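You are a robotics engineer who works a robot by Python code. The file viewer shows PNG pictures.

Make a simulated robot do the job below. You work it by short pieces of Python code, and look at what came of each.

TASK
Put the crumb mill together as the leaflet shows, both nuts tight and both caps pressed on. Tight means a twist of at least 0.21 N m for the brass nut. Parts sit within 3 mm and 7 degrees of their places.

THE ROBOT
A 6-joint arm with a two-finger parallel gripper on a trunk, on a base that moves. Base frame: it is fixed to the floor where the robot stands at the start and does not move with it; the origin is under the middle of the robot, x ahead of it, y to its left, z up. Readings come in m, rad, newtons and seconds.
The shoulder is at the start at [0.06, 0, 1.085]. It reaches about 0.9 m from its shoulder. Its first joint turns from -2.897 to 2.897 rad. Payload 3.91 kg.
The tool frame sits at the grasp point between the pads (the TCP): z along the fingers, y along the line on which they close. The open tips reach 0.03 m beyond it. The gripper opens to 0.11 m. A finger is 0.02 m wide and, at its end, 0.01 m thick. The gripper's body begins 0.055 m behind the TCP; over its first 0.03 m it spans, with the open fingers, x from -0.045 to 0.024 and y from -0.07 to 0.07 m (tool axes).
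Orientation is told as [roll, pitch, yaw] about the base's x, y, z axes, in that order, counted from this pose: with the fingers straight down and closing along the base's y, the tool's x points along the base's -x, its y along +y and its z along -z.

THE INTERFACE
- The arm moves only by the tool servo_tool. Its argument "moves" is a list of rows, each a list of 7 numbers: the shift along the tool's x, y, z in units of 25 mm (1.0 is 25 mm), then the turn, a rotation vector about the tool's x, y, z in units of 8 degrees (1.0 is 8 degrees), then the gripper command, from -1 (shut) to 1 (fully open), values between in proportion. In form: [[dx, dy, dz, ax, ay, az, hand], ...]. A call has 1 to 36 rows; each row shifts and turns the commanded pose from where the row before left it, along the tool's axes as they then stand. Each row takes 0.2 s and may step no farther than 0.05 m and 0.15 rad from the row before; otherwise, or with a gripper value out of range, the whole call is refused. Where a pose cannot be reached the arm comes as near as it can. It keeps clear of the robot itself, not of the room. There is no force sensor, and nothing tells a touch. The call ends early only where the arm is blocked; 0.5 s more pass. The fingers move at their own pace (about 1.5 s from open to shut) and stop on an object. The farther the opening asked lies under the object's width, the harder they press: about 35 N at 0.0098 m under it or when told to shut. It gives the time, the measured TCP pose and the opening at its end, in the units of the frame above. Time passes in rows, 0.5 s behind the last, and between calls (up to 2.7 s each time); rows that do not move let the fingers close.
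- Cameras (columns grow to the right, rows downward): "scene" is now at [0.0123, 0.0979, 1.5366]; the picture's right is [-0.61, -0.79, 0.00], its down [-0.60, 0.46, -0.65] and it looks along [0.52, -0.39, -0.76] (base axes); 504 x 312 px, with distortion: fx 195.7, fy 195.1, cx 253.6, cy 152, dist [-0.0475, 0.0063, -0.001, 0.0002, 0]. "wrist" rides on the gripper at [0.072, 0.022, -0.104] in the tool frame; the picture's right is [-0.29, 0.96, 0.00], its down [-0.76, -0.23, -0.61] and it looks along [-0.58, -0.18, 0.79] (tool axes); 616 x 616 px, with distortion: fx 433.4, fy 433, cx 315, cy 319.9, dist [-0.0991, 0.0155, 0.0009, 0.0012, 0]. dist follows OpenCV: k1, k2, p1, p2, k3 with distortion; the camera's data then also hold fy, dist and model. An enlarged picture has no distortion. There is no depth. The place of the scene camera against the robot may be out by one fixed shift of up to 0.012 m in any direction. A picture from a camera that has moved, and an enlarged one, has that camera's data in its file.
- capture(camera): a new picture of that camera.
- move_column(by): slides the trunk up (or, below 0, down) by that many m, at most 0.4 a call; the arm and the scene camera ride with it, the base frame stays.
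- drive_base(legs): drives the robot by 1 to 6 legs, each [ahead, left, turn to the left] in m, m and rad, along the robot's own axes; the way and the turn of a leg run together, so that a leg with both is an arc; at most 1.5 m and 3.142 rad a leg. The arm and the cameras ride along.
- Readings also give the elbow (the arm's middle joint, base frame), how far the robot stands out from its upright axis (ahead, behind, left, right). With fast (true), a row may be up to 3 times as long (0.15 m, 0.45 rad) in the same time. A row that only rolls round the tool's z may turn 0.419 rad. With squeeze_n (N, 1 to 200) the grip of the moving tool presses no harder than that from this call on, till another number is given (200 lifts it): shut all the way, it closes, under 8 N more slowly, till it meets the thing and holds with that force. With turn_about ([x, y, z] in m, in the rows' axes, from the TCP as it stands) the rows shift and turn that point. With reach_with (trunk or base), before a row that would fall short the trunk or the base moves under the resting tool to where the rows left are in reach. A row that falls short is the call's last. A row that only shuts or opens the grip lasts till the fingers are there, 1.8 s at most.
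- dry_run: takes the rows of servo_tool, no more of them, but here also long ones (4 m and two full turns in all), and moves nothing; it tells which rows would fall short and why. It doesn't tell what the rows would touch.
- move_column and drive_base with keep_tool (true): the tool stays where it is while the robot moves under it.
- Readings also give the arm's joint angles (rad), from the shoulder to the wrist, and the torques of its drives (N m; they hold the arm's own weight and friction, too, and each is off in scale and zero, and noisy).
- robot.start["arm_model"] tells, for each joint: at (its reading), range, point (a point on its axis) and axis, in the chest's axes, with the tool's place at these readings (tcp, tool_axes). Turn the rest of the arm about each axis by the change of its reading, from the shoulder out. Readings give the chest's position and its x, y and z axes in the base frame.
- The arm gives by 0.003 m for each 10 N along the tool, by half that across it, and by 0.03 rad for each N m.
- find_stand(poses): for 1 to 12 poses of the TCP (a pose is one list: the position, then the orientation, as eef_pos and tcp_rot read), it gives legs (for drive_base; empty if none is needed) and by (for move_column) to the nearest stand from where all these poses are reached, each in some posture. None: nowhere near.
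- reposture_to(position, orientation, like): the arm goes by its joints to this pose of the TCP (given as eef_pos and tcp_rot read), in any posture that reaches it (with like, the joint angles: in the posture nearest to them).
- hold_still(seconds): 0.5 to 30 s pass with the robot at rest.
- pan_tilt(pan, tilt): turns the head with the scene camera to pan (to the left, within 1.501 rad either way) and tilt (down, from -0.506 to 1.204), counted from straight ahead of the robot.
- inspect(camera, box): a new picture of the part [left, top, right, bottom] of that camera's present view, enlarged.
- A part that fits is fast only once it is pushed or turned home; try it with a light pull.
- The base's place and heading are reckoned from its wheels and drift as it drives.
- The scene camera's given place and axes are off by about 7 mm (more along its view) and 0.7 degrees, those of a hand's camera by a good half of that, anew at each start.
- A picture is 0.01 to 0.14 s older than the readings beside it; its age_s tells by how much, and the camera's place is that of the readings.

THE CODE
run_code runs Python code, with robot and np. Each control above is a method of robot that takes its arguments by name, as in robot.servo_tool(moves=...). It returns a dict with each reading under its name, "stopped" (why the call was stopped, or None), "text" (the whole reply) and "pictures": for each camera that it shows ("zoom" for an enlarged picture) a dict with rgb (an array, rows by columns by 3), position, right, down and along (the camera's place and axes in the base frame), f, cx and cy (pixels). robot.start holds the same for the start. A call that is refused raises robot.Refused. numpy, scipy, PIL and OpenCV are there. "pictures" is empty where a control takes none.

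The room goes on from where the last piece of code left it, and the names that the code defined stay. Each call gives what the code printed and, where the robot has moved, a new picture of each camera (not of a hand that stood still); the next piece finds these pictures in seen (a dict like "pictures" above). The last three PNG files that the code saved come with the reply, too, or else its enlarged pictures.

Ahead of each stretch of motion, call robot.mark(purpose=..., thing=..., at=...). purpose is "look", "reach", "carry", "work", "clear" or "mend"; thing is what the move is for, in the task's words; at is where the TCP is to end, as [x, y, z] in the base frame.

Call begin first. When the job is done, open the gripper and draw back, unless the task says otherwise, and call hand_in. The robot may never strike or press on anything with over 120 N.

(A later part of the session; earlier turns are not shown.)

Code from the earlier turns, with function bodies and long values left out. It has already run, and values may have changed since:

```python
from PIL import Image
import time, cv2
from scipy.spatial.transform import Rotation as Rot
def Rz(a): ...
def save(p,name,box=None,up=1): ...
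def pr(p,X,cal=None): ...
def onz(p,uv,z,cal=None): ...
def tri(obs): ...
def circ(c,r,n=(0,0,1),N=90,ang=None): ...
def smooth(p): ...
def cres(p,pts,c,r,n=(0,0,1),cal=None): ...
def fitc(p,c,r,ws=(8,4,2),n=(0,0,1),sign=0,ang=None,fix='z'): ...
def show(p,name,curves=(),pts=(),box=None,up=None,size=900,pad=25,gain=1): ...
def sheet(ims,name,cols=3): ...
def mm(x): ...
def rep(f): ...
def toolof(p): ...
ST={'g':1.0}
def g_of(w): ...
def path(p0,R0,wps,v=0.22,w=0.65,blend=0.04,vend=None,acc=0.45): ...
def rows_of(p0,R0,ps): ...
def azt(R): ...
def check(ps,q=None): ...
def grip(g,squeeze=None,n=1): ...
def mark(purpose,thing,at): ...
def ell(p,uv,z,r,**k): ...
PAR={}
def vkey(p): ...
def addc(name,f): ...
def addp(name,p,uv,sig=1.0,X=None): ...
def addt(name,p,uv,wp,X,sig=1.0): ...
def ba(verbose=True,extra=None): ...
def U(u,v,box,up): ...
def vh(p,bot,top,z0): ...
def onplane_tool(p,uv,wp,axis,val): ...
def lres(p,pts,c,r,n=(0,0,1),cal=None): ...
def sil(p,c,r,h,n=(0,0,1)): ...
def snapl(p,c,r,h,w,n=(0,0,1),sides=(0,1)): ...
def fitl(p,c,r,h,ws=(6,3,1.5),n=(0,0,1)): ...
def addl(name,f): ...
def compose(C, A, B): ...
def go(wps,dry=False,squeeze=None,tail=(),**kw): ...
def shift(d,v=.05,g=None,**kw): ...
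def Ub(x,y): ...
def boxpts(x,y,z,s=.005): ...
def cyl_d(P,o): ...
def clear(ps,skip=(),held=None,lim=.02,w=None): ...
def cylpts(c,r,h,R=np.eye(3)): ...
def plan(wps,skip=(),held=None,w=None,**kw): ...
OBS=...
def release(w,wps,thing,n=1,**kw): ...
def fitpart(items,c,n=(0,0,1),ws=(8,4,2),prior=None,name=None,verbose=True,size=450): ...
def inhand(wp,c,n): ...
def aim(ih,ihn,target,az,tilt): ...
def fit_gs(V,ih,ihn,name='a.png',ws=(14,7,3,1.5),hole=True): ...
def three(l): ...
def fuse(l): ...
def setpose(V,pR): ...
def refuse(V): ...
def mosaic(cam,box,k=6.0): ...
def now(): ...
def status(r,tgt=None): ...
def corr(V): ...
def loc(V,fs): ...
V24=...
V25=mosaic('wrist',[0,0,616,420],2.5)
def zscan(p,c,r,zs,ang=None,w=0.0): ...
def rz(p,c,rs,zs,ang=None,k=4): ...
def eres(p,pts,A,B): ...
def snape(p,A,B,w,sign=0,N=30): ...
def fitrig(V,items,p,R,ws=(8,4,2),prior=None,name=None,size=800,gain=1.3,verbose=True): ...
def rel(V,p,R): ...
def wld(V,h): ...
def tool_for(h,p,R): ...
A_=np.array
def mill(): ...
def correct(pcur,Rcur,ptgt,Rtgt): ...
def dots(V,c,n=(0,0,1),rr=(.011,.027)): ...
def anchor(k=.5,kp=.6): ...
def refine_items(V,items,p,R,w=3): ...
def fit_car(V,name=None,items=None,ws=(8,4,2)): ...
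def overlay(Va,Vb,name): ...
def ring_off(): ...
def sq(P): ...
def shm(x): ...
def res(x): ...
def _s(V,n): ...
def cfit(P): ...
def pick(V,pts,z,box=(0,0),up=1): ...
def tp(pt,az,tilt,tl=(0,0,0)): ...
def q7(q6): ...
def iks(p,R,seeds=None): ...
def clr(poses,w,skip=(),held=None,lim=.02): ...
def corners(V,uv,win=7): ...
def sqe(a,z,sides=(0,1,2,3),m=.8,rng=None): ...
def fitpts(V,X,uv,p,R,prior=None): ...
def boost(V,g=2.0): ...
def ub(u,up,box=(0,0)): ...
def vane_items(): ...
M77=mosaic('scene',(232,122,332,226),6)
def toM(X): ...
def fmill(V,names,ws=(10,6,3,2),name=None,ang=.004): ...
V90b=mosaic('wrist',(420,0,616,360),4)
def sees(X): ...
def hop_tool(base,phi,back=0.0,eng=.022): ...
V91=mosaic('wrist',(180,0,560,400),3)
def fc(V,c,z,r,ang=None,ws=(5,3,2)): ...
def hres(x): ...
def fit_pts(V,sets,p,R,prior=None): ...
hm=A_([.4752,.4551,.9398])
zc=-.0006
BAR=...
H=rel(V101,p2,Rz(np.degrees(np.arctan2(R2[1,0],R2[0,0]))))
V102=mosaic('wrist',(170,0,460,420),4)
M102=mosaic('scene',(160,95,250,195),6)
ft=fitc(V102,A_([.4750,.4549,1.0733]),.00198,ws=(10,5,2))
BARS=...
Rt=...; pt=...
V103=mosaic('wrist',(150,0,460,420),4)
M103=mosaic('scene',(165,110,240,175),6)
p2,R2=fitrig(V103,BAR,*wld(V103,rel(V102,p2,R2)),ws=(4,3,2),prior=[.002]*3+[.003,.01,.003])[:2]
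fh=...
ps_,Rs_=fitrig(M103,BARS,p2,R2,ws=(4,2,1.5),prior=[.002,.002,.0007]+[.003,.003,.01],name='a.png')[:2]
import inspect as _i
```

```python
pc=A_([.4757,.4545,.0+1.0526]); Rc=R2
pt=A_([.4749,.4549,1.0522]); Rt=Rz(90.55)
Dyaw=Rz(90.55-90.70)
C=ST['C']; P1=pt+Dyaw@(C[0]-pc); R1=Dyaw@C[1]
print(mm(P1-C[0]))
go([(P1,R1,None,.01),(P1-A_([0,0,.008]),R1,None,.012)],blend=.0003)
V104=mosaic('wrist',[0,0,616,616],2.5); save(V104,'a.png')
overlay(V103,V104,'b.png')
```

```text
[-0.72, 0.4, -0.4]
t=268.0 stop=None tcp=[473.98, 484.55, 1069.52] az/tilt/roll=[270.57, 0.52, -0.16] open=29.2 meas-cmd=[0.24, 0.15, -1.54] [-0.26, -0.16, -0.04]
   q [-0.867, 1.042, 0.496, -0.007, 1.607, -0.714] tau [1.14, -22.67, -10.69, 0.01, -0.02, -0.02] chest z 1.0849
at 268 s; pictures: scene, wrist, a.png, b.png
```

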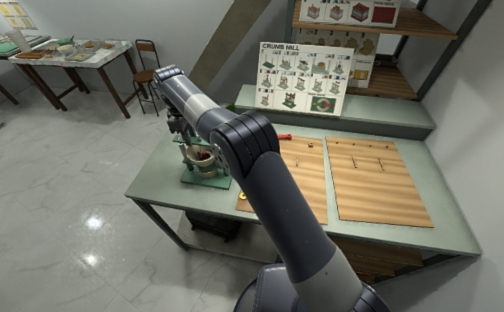

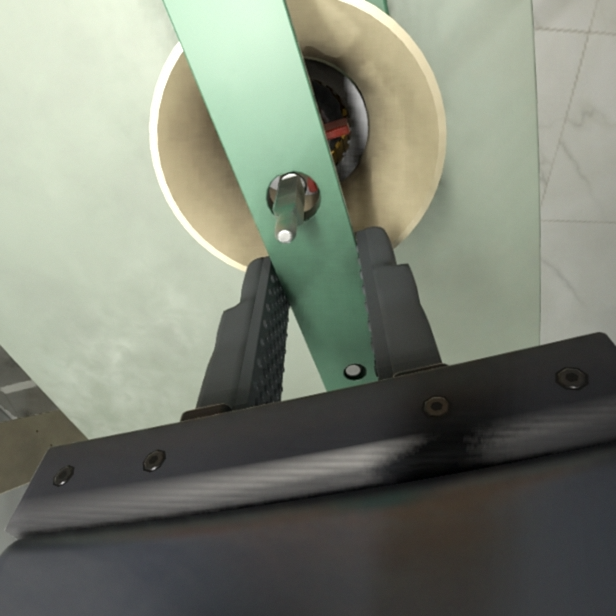

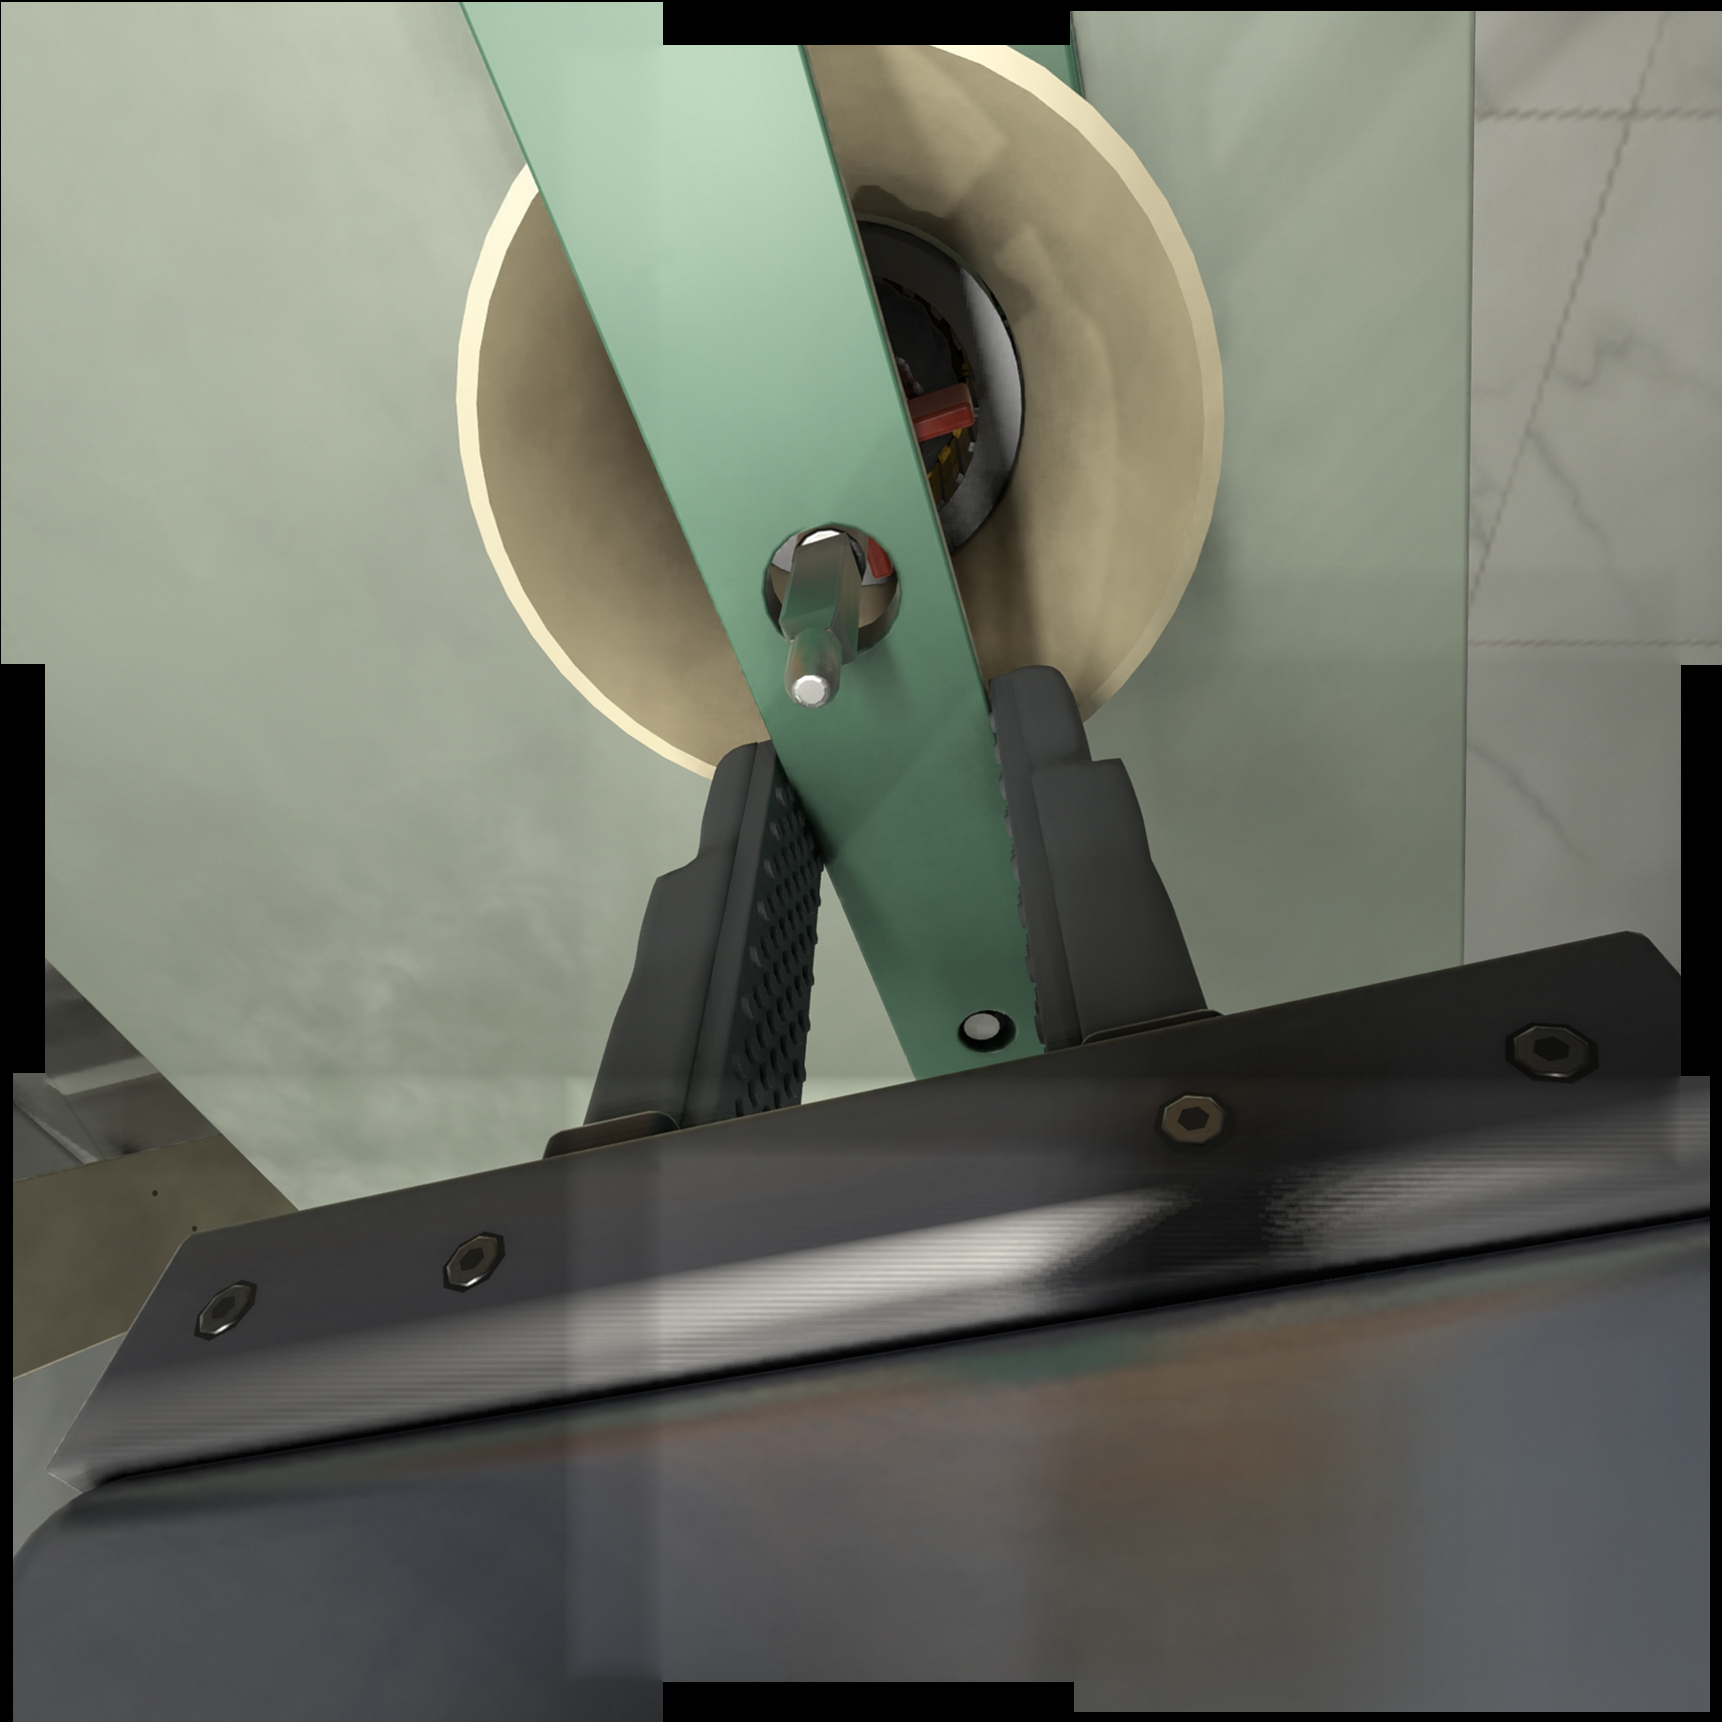

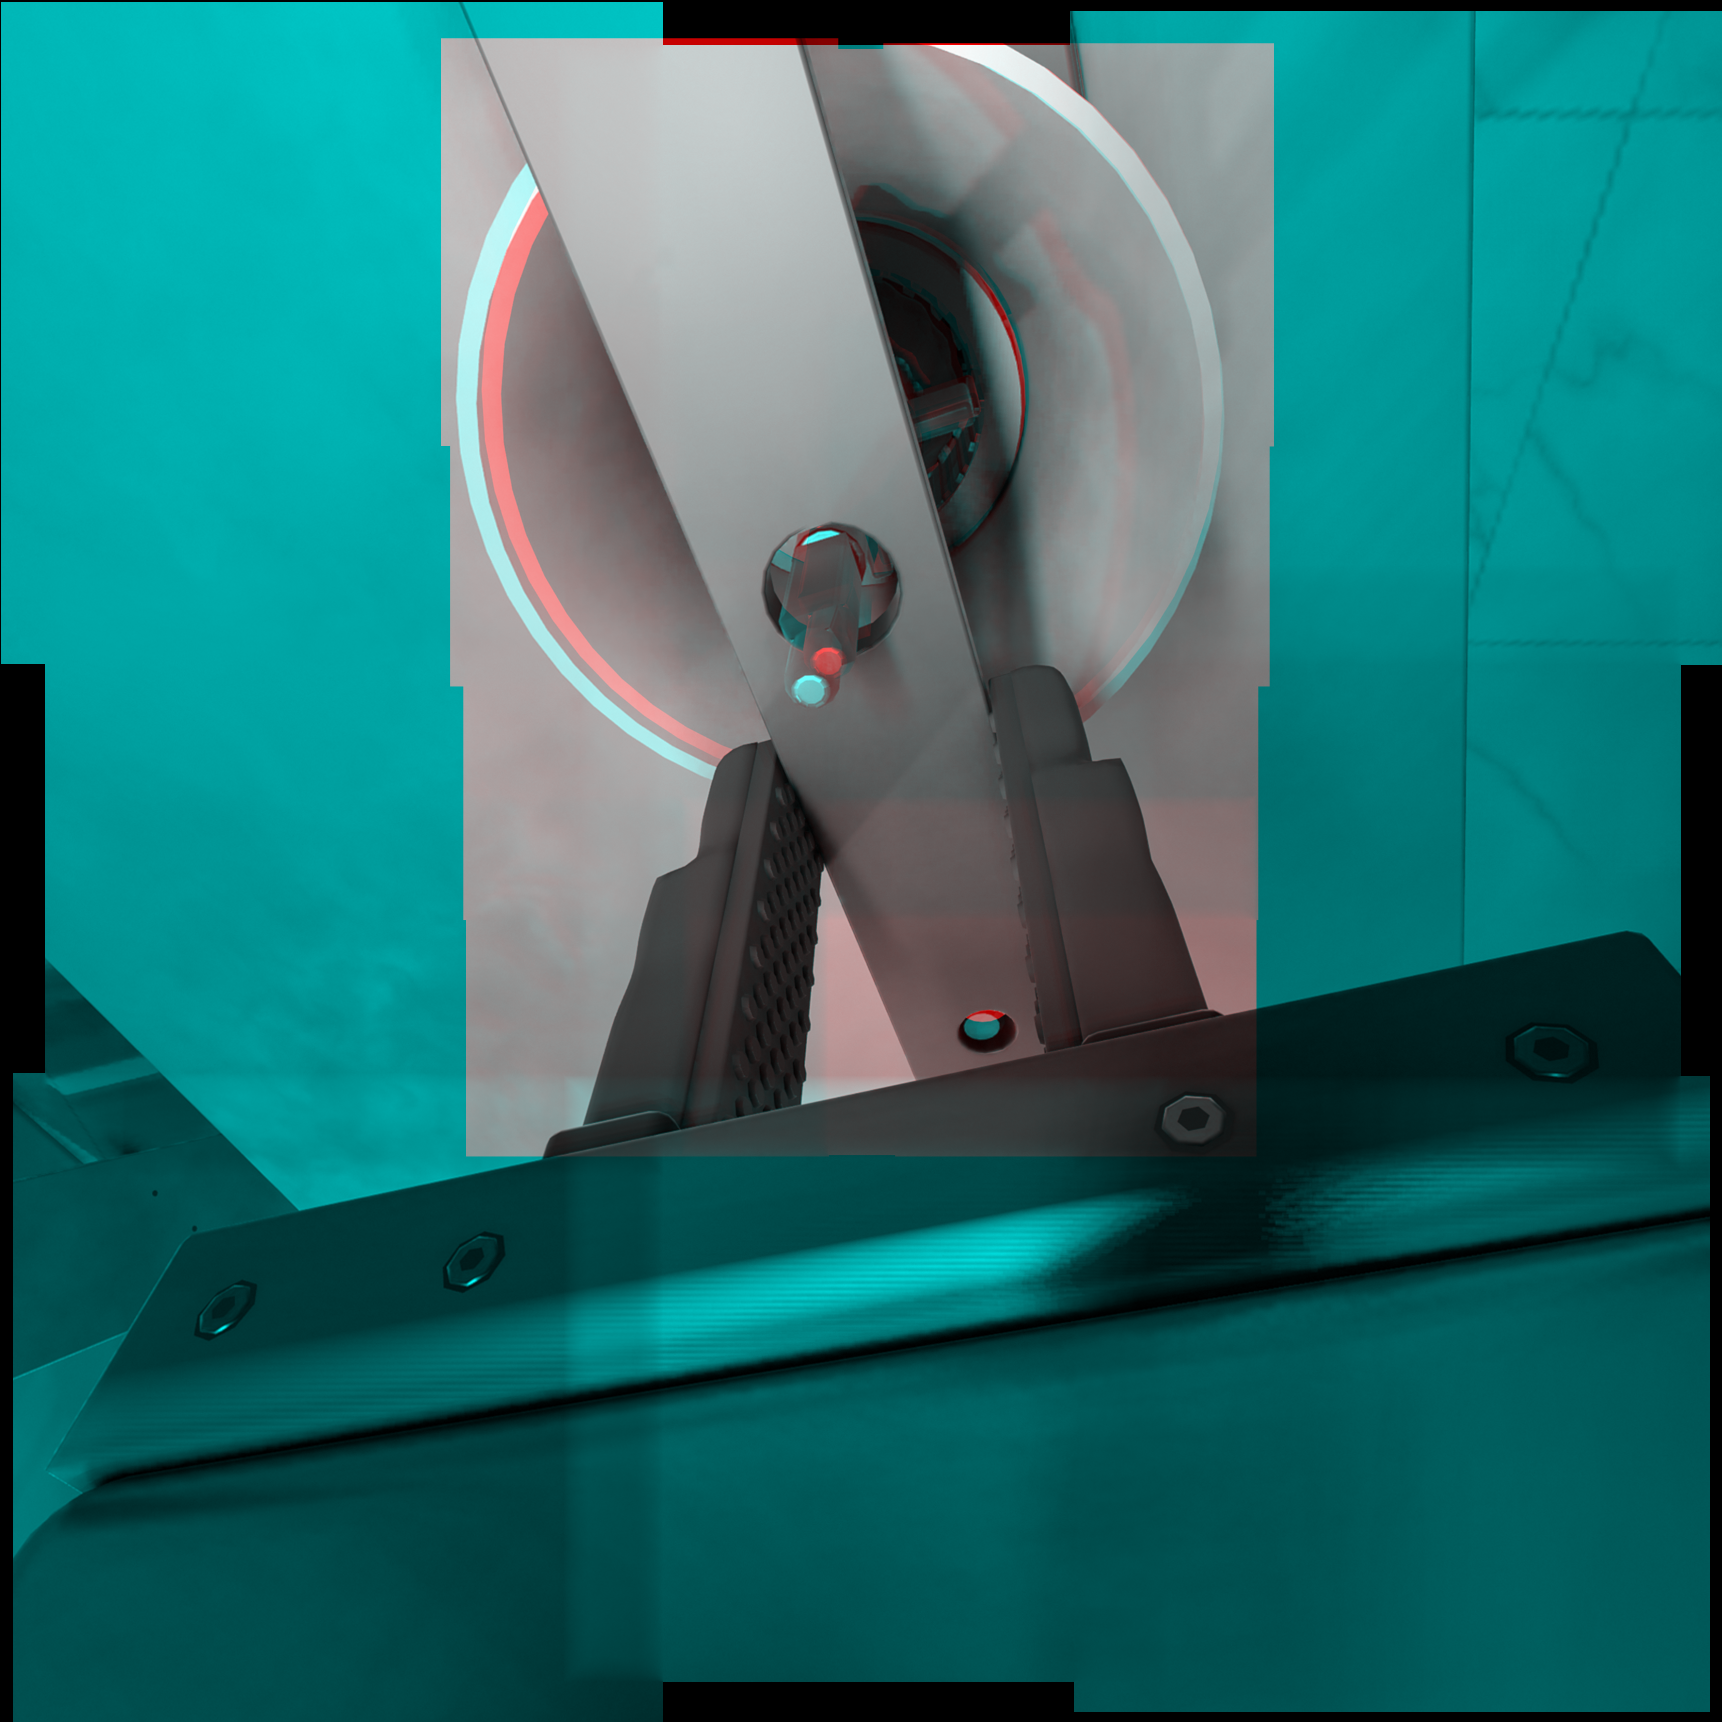

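```python
print(pr(seen['scene'] if 'cam' in seen['scene'] else M103,A_([.4756,.3749,1.043])) if False else M103['rgb'].shape)
M104=mosaic('scene',[150,100,230,200],6); save(M104,'a.png',up=2.5)
p,R=wld(V104,H); print(mm(p))
```

```text
(396, 457, 3)
[474.55, 454.73, 1045.5]
at 268 s; pictures: a.png
```

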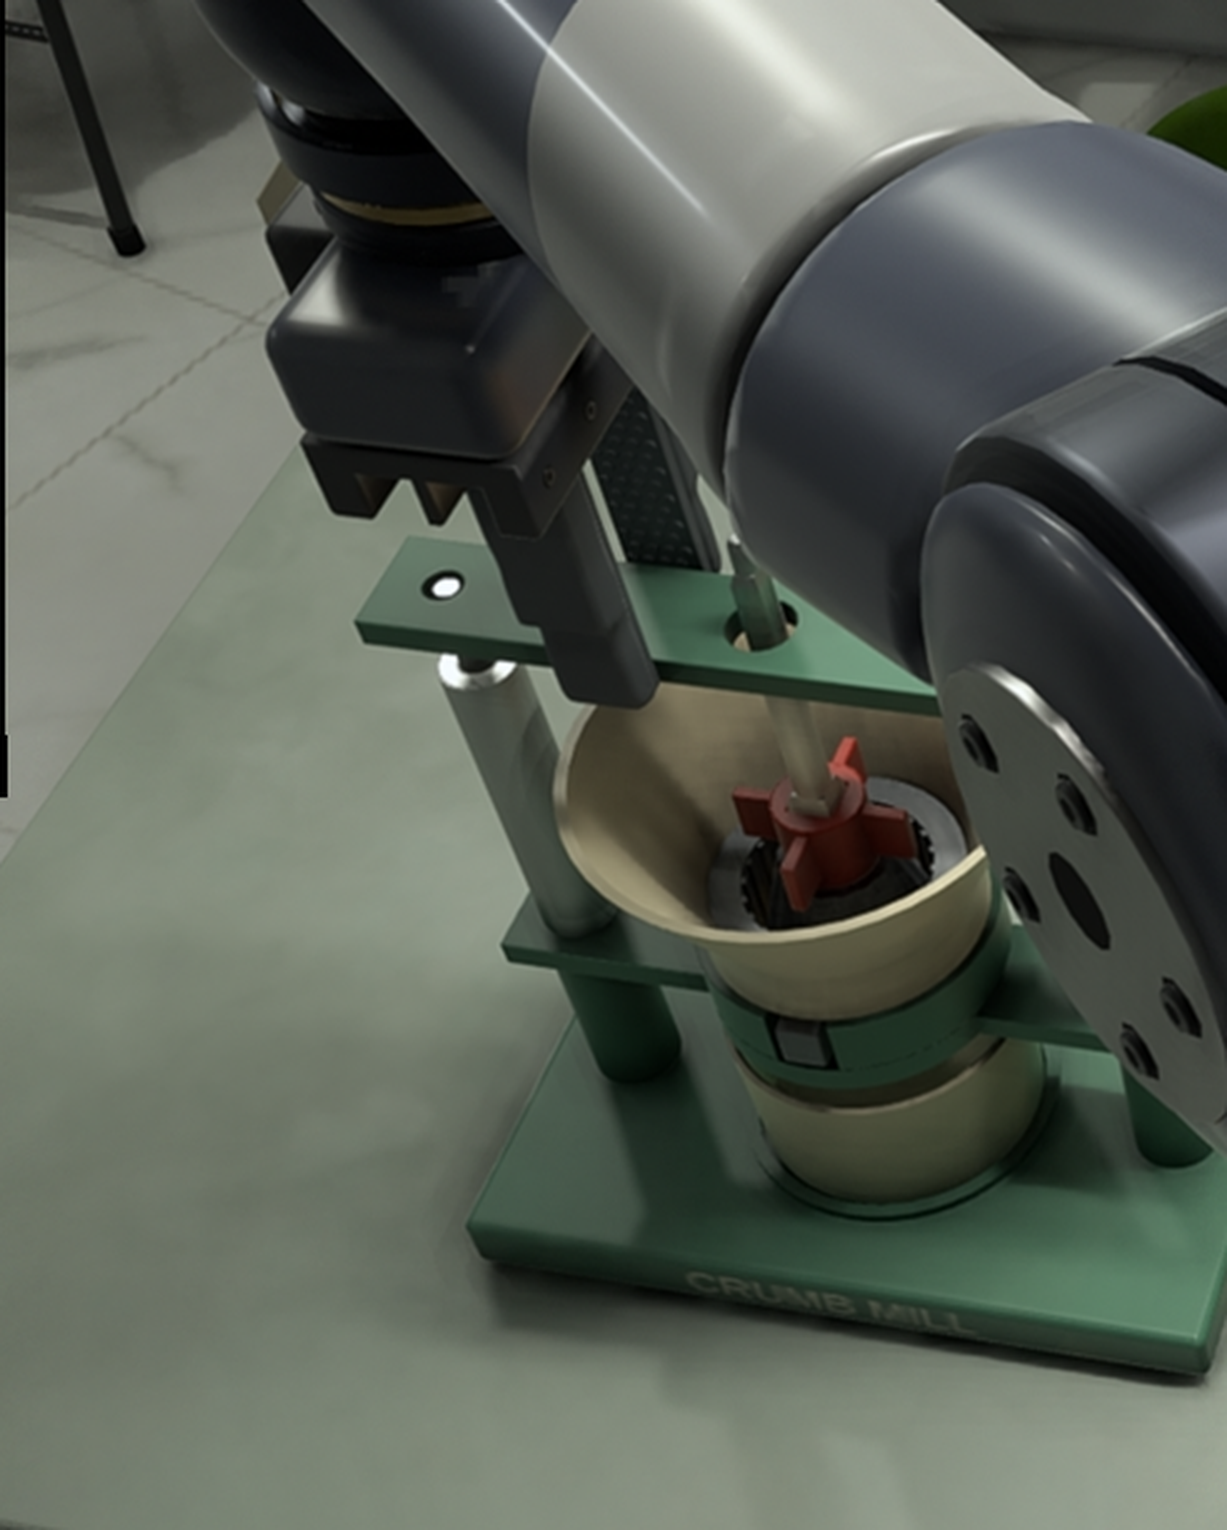

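```python
shift([0,0,-.0183],.025)
V105=mosaic('wrist',[170,0,450,420],2.5); overlay(V104,V105,'b.png')
p,R=wld(V105,H); print(mm(p))
M105=mosaic('scene',[150,100,230,200],6); save(M105,'a.png',up=2)
```

```text
t=269.1 stop=None tcp=[473.45, 484.16, 1051.38] az/tilt/roll=[270.56, 0.92, -0.19] open=29.4 meas-cmd=[-0.29, -0.23, -1.38] [-0.66, -0.19, -0.05]
   q [-0.869, 1.049, 0.534, -0.012, 1.567, -0.712] tau [0.85, -22.9, -9.4, 0.19, -0.19, 0.0] chest z 1.0849
[474.02, 454.18, 1027.57]
at 269 s; pictures: scene, wrist, b.png, a.png
```

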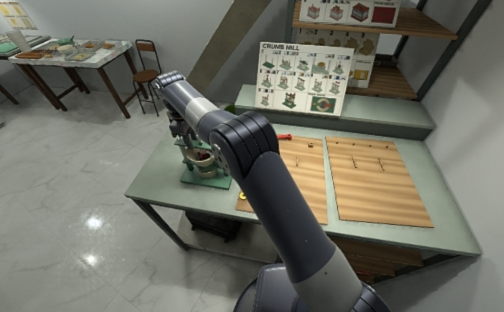

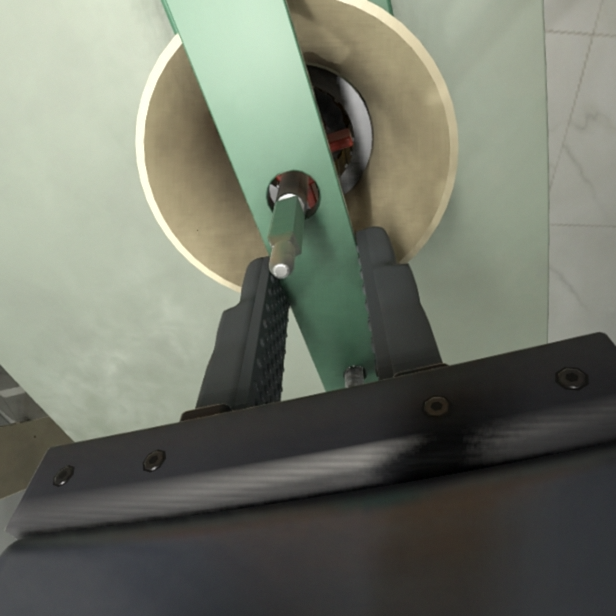

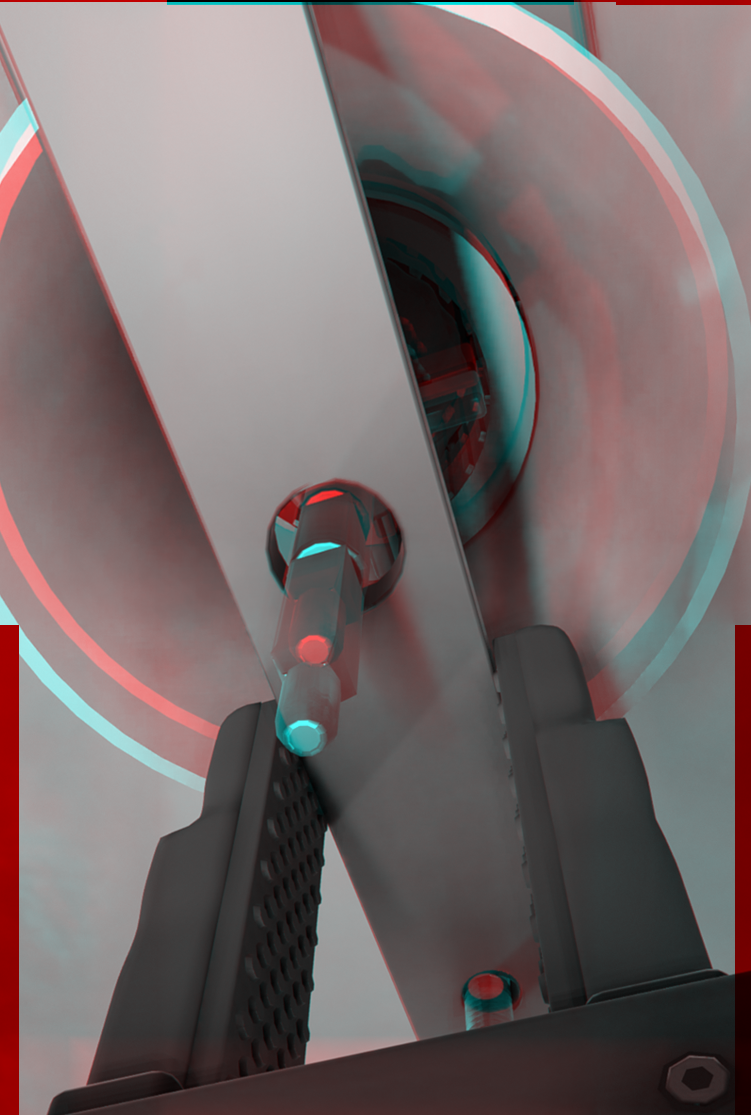

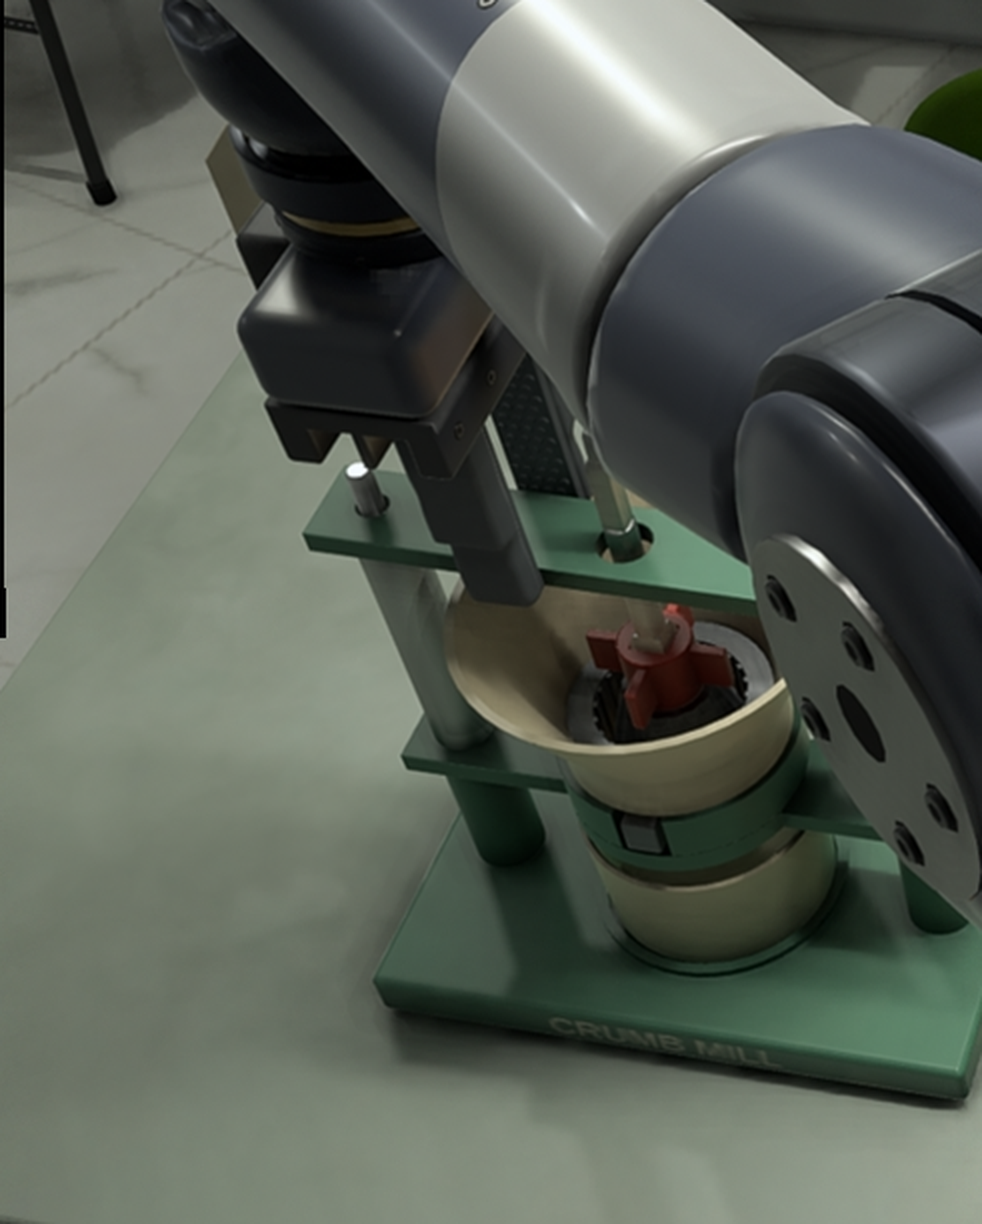

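```python
print(sees([.5535,.2556,.859]))
Lf=mosaic('scene',[252,38,352,120],6); save(Lf,'a.png',up=3)
```

```text
[('M1', 'scene', [30.78, 170.57, 1538.0]), ('M7', 'scene', [31.71, 172.97, 1537.7]), ('M11', 'scene', [32.26, 171.13, 1537.9]), ('M18', 'scene', [32.39, 170.79, 1537.9]), ('M_', 'scene', [32.41, 170.29, 1538.0]), ('V21b', 'wrist', [434.19, 350.54, 1223.77]), ('V24', 'wrist', [436.41, 349.13, 1029.65]), ('V25', 'wrist', [396.76, 346.18, 1052.57]), ('M26', 'scene', [32.41, 170.29, 1538.0]), ('V29', 'wrist', [413.13, 410.85, 1188.76]), ('M29', 'scene', [31.76, 173.05, 1537.7]), ('M33', 'scene', [31.42, 170.62, 1538.0]), ('V50b', 'wrist', [402.75, 478.37, 1200.95]), ('M77', 'scene', [32.47, 170.74, 1537.9]), ('V87b', 'wrist', [436.91, 349.04, 1263.82]), ('V87c', 'wrist', [436.91, 349.04, 1263.82]), ('V90b', 'wrist', [394.4, 345.43, 1178.93]), ('V91', 'wrist', [435.73, 24.8, 1040.04])]
at 269 s; pictures: a.png
```

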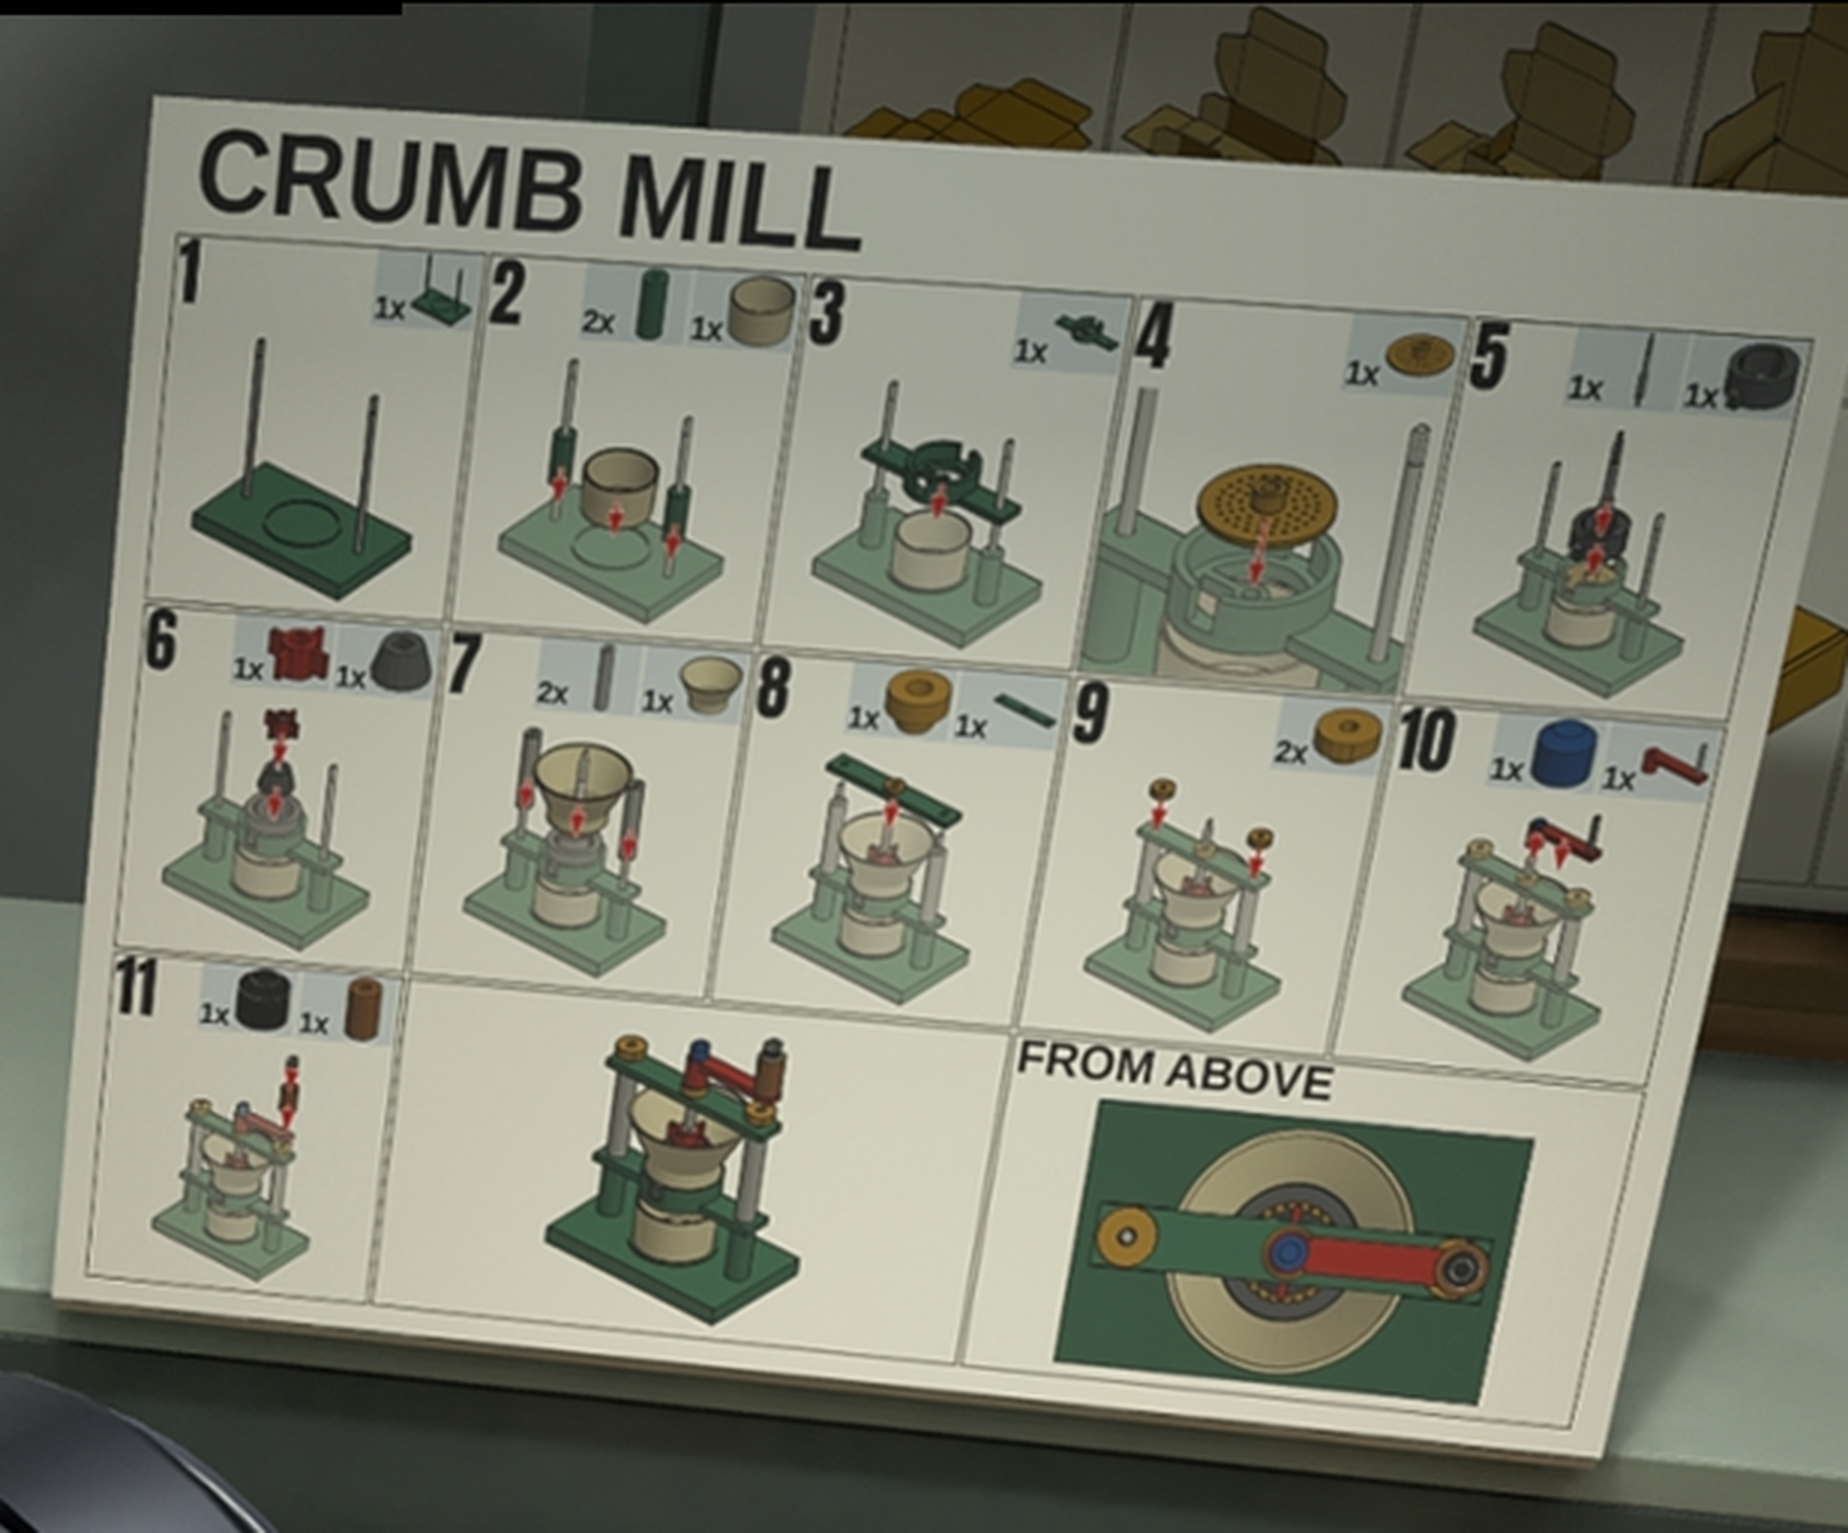

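```python
def crop(V,X,r=.025,size=380):
    u=pr(V,A_(X))[0]; d=(A_(X)-V['position'])@V['along']; h=V['f']*r/d
    s=size/(2*h); M=A_([[s,0,-(u[0]-h)*s],[0,s,-(u[1]-h)*s]])
    return cv2.warpAffine(V['rgb'],M,(size,size),flags=cv2.INTER_CUBIC)
parts=dict(bush=[.5535,.2556,.853],nutA=[.3924,.2834,.852],nutB=[.5441,.1586,.852],blue=[.4857,.241,.852],black=[.603,.2355,.852])
rows=[]
for n in ['V24','V25','V90b','V91','M77']:
    V=globals()[n]; rows.append(np.hstack([crop(V,X) for X in parts.values()]))
Image.fromarray(np.vstack(rows)).save('a.png')
```

```text
at 269 s; pictures: a.png
```

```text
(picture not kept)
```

```python
def uncrop(V,X,uv,r=.025,size=380):
    u=pr(V,A_(X))[0]; d=(A_(X)-V['position'])@V['along']; h=V['f']*r/d
    return u-h+A_(uv)*2*h/size
Xb=parts['bush']
obs=[(V24,uncrop(V24,Xb,(222,154))),(V25,uncrop(V25,Xb,(207,524-380))),(V90b,uncrop(V90b,Xb,(207.5,925-760))),(M77,uncrop(M77,Xb,(184,1680-1520)))]
print(tri(obs))
for V,uv in obs: print([mm(onz(V,uv,z)) for z in (.859,.862,.865)])
Xn=parts['nutB']
obs=[(V91,uncrop(V91,Xn,(1003-760,1348-1140))),(M77,uncrop(M77,Xn,(946-760,1685-1520)))]
print(tri(obs))
Xn=parts['nutA']
obs=[(V91,uncrop(V91,Xn,(644-380,1325-1140))),(M77,uncrop(M77,Xn,(564-380,1688-1520)))]
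print(tri(obs))
print(sees(parts['nutA']))
```

```text
(array([0.55174939, 0.25594856, 0.86240216]), [np.float64(0.28), np.float64(0.79), np.float64(0.51), np.float64(0.59)])
[[553.8, 253.92, 859.0], [551.83, 255.53, 862.0], [549.85, 257.14, 865.0]]
[[555.09, 254.88, 859.0], [552.73, 256.25, 862.0], [550.37, 257.61, 865.0]]
[[553.6, 254.49, 859.0], [552.15, 255.32, 862.0], [550.69, 256.16, 865.0]]
[[553.64, 256.47, 859.0], [551.33, 256.07, 862.0], [549.03, 255.68, 865.0]]
(array([0.54010443, 0.15968649, 0.8627867 ]), [np.float64(0.14), np.float64(0.14)])
(array([0.39021288, 0.28323237, 0.86192102]), [np.float64(0.08), np.float64(0.08)])
[('M1', 'scene', [30.78, 170.57, 1538.0]), ('M7', 'scene', [31.71, 172.97, 1537.7]), ('M11', 'scene', [32.26, 171.13, 1537.9]), ('M18', 'scene', [32.39, 170.79, 1537.9]), ('M_', 'scene', [32.41, 170.29, 1538.0]), ('V25', 'wrist', [396.76, 346.18, 1052.57]), ('M26', 'scene', [32.41, 170.29, 1538.0]), ('M29', 'scene', [31.76, 173.05, 1537.7]), ('M33', 'scene', [31.42, 170.62, 1538.0]), ('V50b', 'wrist', [402.75, 478.37, 1200.95]), ('M51', 'scene', [31.71, 172.97, 1537.7]), ('M52', 'scene', [31.65, 172.89, 1537.7]), ('M53', 'scene', [32.48, 171.46, 1537.9]), ('M66', 'scene', [31.71, 172.97, 1537.7]), ('M68', 'scene', [31.76, 173.05, 1537.7]), ('M73', 'scene', [31.01, 172.84, 1537.7]), ('M77', 'scene', [32.47, 170.74, 1537.9]), ('M80', 'scene', [31.07, 173.28, 1537.7]), ('M84', 'scene', [32.47, 170.38, 1538.0]), ('V87b', 'wrist', [436.91, 349.04, 1263.82]), ('V91', 'wrist', [435.73, 24.8, 1040.04]), ('M91', 'scene', [31.85, 171.41, 1537.9]), ('V92', 'wrist', [424.82, 37.62, 1014.52]), ('V93', 'wrist', [424.83, 38.57, 1014.27]), ('M94', 'scene', [31.92, 172.58, 1537.7]), ('V', 'scene', [32.47, 170.74, 1537.9])]
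at 269 s; pictures: none, as the robot has not moved
```

```python
ims=[]
def draw(V,X,curves,r=.025,size=620):
    im=crop(V,X,r,size).copy(); u=pr(V,A_(X))[0]; d=(A_(X)-V['position'])@V['along']; h=V['f']*r/d; s=size/(2*h)
    for k,c in enumerate(curves):
        q=(pr(V,c)-(u-h))*s
        for a in q[::2]: cv2.circle(im,(int(a[0]*16),int(a[1]*16)),16,[(255,0,0),(0,255,0),(0,255,255),(255,0,255),(255,255,255)][k%5],-1,cv2.LINE_AA,4)
    return im
for V in (V24,V25,V90b):
    o=fitc(V,A_([.5518,.2558,.8625]),.013,ws=(10,6,3,2),fix='z'); print(o)
    c=o[0]
    ims.append(draw(V,Xb,[circ(c,o[1]),circ(c,.0055),circ(c-[0,0,.010],o[1]),circ(c-[0,0,.0175],.008)]))
im2=[]
for V,X in ((V91,[.5401,.1597,.8627]),(V91,[.3902,.2832,.862]),(M77,[.3902,.2832,.862])):
    c=A_(X); im2.append(draw(V,c-[0,0,.008],[circ(c,.015),circ(c,.004),circ(c-[0,0,.012],.015),circ(c-[0,0,.0175],.009)]))
Image.fromarray(np.vstack([np.hstack(ims),np.hstack(im2)])).save('a.png')
```

```text
{'p': {'rgb': array([[[ 0,  0,  0],
        [ 0,  0,  0],
        [ 0,  0,  0],
        ...,
        [ 0,  0,  0],
        [ 0,  0,  0],
        [ 0,  0,  0]],

       [[ 0,  0,  0],
        [ 0,  0,  0],
        [ 0,  0,  0],
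        ...,
        [ 0,  0,  0],
        [ 0,  0,  0],
        [ 0,  0,  0]],

       [[ 0,  0,  0],
        [83, 87, 78],
        [82, 86, 77],
        ...,
        [ 0,  0,  0],
        [ 0,  0,  0],
        [ 0,  0,  0]],

       ...,

       [[ 0,  0,  0],
        [ 0,  0,  0],
        [ 0,  0,  0],
        ...,
        [ 0,  0,  0],
        [ 0,  0,  0],
        [ 0,  0,  0]],

       [[ 0,  0,  0],
        [ 0,  0,  0],
        [ 0,  0,  0],
        ...,
        [ 0,  0,  0],
        [ 0,  0,  0],
        [ 0,  0,  0]],

       [[ 0,  0,  0],
        [ 0,  0,  0],
        [ 0,  0,  0],
        ...,
        [ 0,  0,  0],
        [ 0,  0,  0],
        [ 0,  0,  0]]], shape=(1167, 1722, 3), dtype=uint8), 'f': 1083.5, 'cx': np.float64(886.3615828562623), 'cy': np.float64(900.4519372492728), 'cam': 'wrist', 'position': array([0.43640637, 0.34913439, 1.0296454 ]), 'right': array([-0.10440381, -0.96959283, -0.22133591]), 'down': array([-0.96998687,  0.14841467, -0.19260988]), 'along': array([ 0.21960265,  0.19458372, -0.95598737]), 'fused': True, 'sm': array([[[  3.264944 ,   3.3428066,   3.165003 ],
        [  5.018739 ,   5.139532 ,   4.8655305],
        [  6.346137 ,   6.5071454,   6.1604943],
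        ...,
        [  0.       ,   0.       ,   0.       ],
        [  0.       ,   0.       ,   0.       ],
        [  0.       ,   0.       ,   0.       ]],

       [[ 18.340857 ,  18.778019 ,  17.779308 ],
        [ 28.195597 ,  28.873499 ,  27.334904 ],
        [ 35.65918  ,  36.559845 ,  34.616646 ],
        ...,
        [  0.       ,   0.       ,   0.       ],
        [  0.       ,   0.       ,   0.       ],
        [  0.       ,   0.       ,   0.       ]],

       [[ 54.7489   ,  56.04474  ,  53.065166 ],
        [ 84.195206 ,  86.204    ,  81.618744 ],
        [106.54429  , 109.18862  , 103.43292  ],
        ...,
        [  0.       ,   0.       ,   0.       ],
        [  0.       ,   0.       ,   0.       ],
        [  0.       ,   0.       ,   0.       ]],

       ...,

       [[  0.       ,   0.       ,   0.       ],
        [  0.       ,   0.       ,   0.       ],
        [  0.       ,   0.       ,   0.       ],
        ...,
        [  0.       ,   0.       ,   0.       ],
        [  0.       ,   0.       ,   0.       ],
        [  0.       ,   0.       ,   0.       ]],

       [[  0.       ,   0.       ,   0.       ],
        [  0.       ,   0.       ,   0.       ],
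        [  0.       ,   0.       ,   0.       ],
        ...,
        [  0.       ,   0.       ,   0.       ],
        [  0.       ,   0.       ,   0.       ],
        [  0.       ,   0.       ,   0.       ]],

       [[  0.       ,   0.       ,   0.       ],
        [  0.       ,   0.       ,   0.       ],
        [  0.       ,   0.       ,   0.       ],
        ...,
        [  0.       ,   0.       ,   0.       ],
        [  0.       ,   0.       ,   0.       ],
        [  0.       ,   0.       ,   0.       ]]], shape=(1167, 1722, 3), dtype=float32)}, 'c': array([0.55142391, 0.25591457, 0.8625    ]), 'r': np.float64(0.012963849996570305), 'n': array([0., 0., 1.]), 'pts': array([[1607.14080872,  257.03819047],
       [1602.46764846,  257.98764521],
       [1598.0052115 ,  259.59920381],
       [1593.63254459,  261.34641494],
       [1589.29339004,  263.07766134],
       [1584.96277999,  264.76982092],
       [1580.85244762,  266.85716347],
       [1577.02633824,  269.36042665],
       [1573.15814233,  271.68330057],
       [1569.34443741,  274.02634071],
       [1565.77158495,  276.64177667],
       [1562.55100856,  279.60740558],
       [1559.45193279,  282.60626089],
       [1556.31737759,  285.49453847],
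       [1553.38486345,  288.52277149],
       [1550.9078079 ,  291.86674001],
       [1548.66276577,  295.29594915],
       [1546.44266983,  298.66789266],
       [1544.14398943,  301.95907609],
       [1542.30807585,  305.47122202],
       [1540.52963527,  308.98264372],
       [1539.09500095,  312.60958674],
       [1537.64006093,  316.22530108],
       [1536.61565284,  327.61439589],
       [1536.37755566,  331.35892939],
       [1537.31772152,  338.7650207 ],
       [1538.12969707,  342.39120151],
       [1538.83656591,  346.048644  ],
       [1539.62176209,  349.73709822],
       [1541.18429504,  353.18757473],
       [1542.87272011,  356.59345232],
       [1544.62455056,  360.00461321],
       [1546.47782829,  363.42618732],
       [1548.85223904,  366.56219305],
       [1551.50798544,  369.52154788],
       [1554.23175102,  372.47393632],
       [1556.97987789,  375.497125  ],
       [1560.00985884,  378.33165975],
       [1563.48504682,  380.70964345],
       [1567.04251398,  383.04299269],
       [1570.60788465,  385.4803384 ],
       [1574.35657306,  387.76164202],
       [1578.44416236,  389.51894859],
       [1582.60987453,  391.2084252 ],
       [1586.80275583,  392.99180991],
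       [1591.10891995,  394.68032779],
       [1595.65613735,  395.76282541],
       [1600.30770765,  396.54808929],
       [1604.96667752,  397.47263874],
       [1609.68740343,  398.34350734],
       [1614.50053483,  398.81572316],
       [1619.36629919,  398.91187879],
       [1624.25292712,  399.01178554],
       [1629.1607593 ,  398.88313557],
       [1634.08541363,  398.66155218],
       [1638.97068069,  397.92998333],
       [1643.8296515 ,  397.06167762],
       [1648.67156698,  396.1269411 ],
       [1653.53604586,  395.26466287],
       [1658.19631046,  393.67127223],
       [1662.75867296,  391.89469415],
       [1667.30105526,  390.16428804],
       [1671.86031706,  388.51872199],
       [1695.83761733,  373.74000532],
       [1698.97846867,  370.45628704],
       [1702.17684143,  367.33714562],
       [1705.18114208,  364.10562489],
       [1707.67731397,  360.53486076],
       [1710.02487999,  356.95910255],
       [1712.34929496,  353.44614045],
       [1714.6965281 ,  349.98346067],
       [1716.52689448,  346.28602108],
       [1717.81095871,  342.41697696],
       [1718.09521918,  300.44465814],
       [1716.39246695,  296.92159572],
       [1714.40506132,  293.53034104],
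       [1712.3850936 ,  290.13370717],
       [1710.38214135,  286.65527204],
       [1707.80640854,  283.53069355],
       [1704.93684962,  280.61768041],
       [1702.02569866,  277.69460485],
       [1698.96096502,  274.85451793],
       [1695.75861137,  272.07650564],
       [1692.12479776,  269.79215715],
       [1688.4349075 ,  267.52782754],
       [1684.70590755,  265.21820297],
       [1680.80138723,  263.09770428],
       [1676.60508791,  261.49252863],
       [1672.37328695,  259.88356619],
       [1668.05054038,  258.39606627],
       [1663.66136659,  256.95088774],
       [1659.09024793,  256.05516856],
       [1654.46963389,  255.29395008],
       [1649.81551815,  254.57727263],
       [1645.13326611,  253.76416419],
       [1640.37032582,  253.54396125],
       [1635.58936277,  253.57741206],
       [1630.80722998,  253.79086947],
       [1626.00761622,  253.84349962],
       [1621.2206918 ,  254.2388912 ],
       [1616.503418  ,  255.137758  ],
       [1611.81900557,  256.10440428]]), 'frac': np.float64(0.85), 'rms': np.float64(0.19562772768102232)}
Traceback (most recent call last):
  File "code209", line 10, in <module>
    c=o[0]
      ~^^^
KeyError: 0
at 269 s; pictures: none, as the robot has not moved
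```

```python
ims=[]
def pf(o): print(mm(o['c']),'r %.2f frac %.2f rms %.2f'%(o['r']*1000,o['frac'],o['rms'])); return o['c'],o['r']
for V in (V24,V25,V90b):
    c,r=pf(fitc(V,A_([.5518,.2558,.8625]),.013,ws=(10,6,3,2),fix='z'))
    ims.append(draw(V,Xb,[circ(c,r),circ(c,.0055),circ(c-[0,0,.010],r),circ(c-[0,0,.0175],.008)]))
im2=[]
for V,X in ((V91,[.5401,.1597,.8627]),(V91,[.3902,.2832,.862]),(M77,[.3902,.2832,.862])):
    c=A_(X); im2.append(draw(V,c-[0,0,.008],[circ(c,.015),circ(c,.004),circ(c-[0,0,.012],.015),circ(c-[0,0,.0175],.009)]))
Image.fromarray(np.vstack([np.hstack(ims),np.hstack(im2)])).save('a.png')
```

```text
[551.42, 255.91, 862.5] r 12.96 frac 0.85 rms 0.20
[552.23, 256.63, 862.5] r 12.97 frac 0.92 rms 0.19
[551.85, 255.56, 862.5] r 12.99 frac 1.00 rms 0.15
at 269 s; pictures: a.png
```

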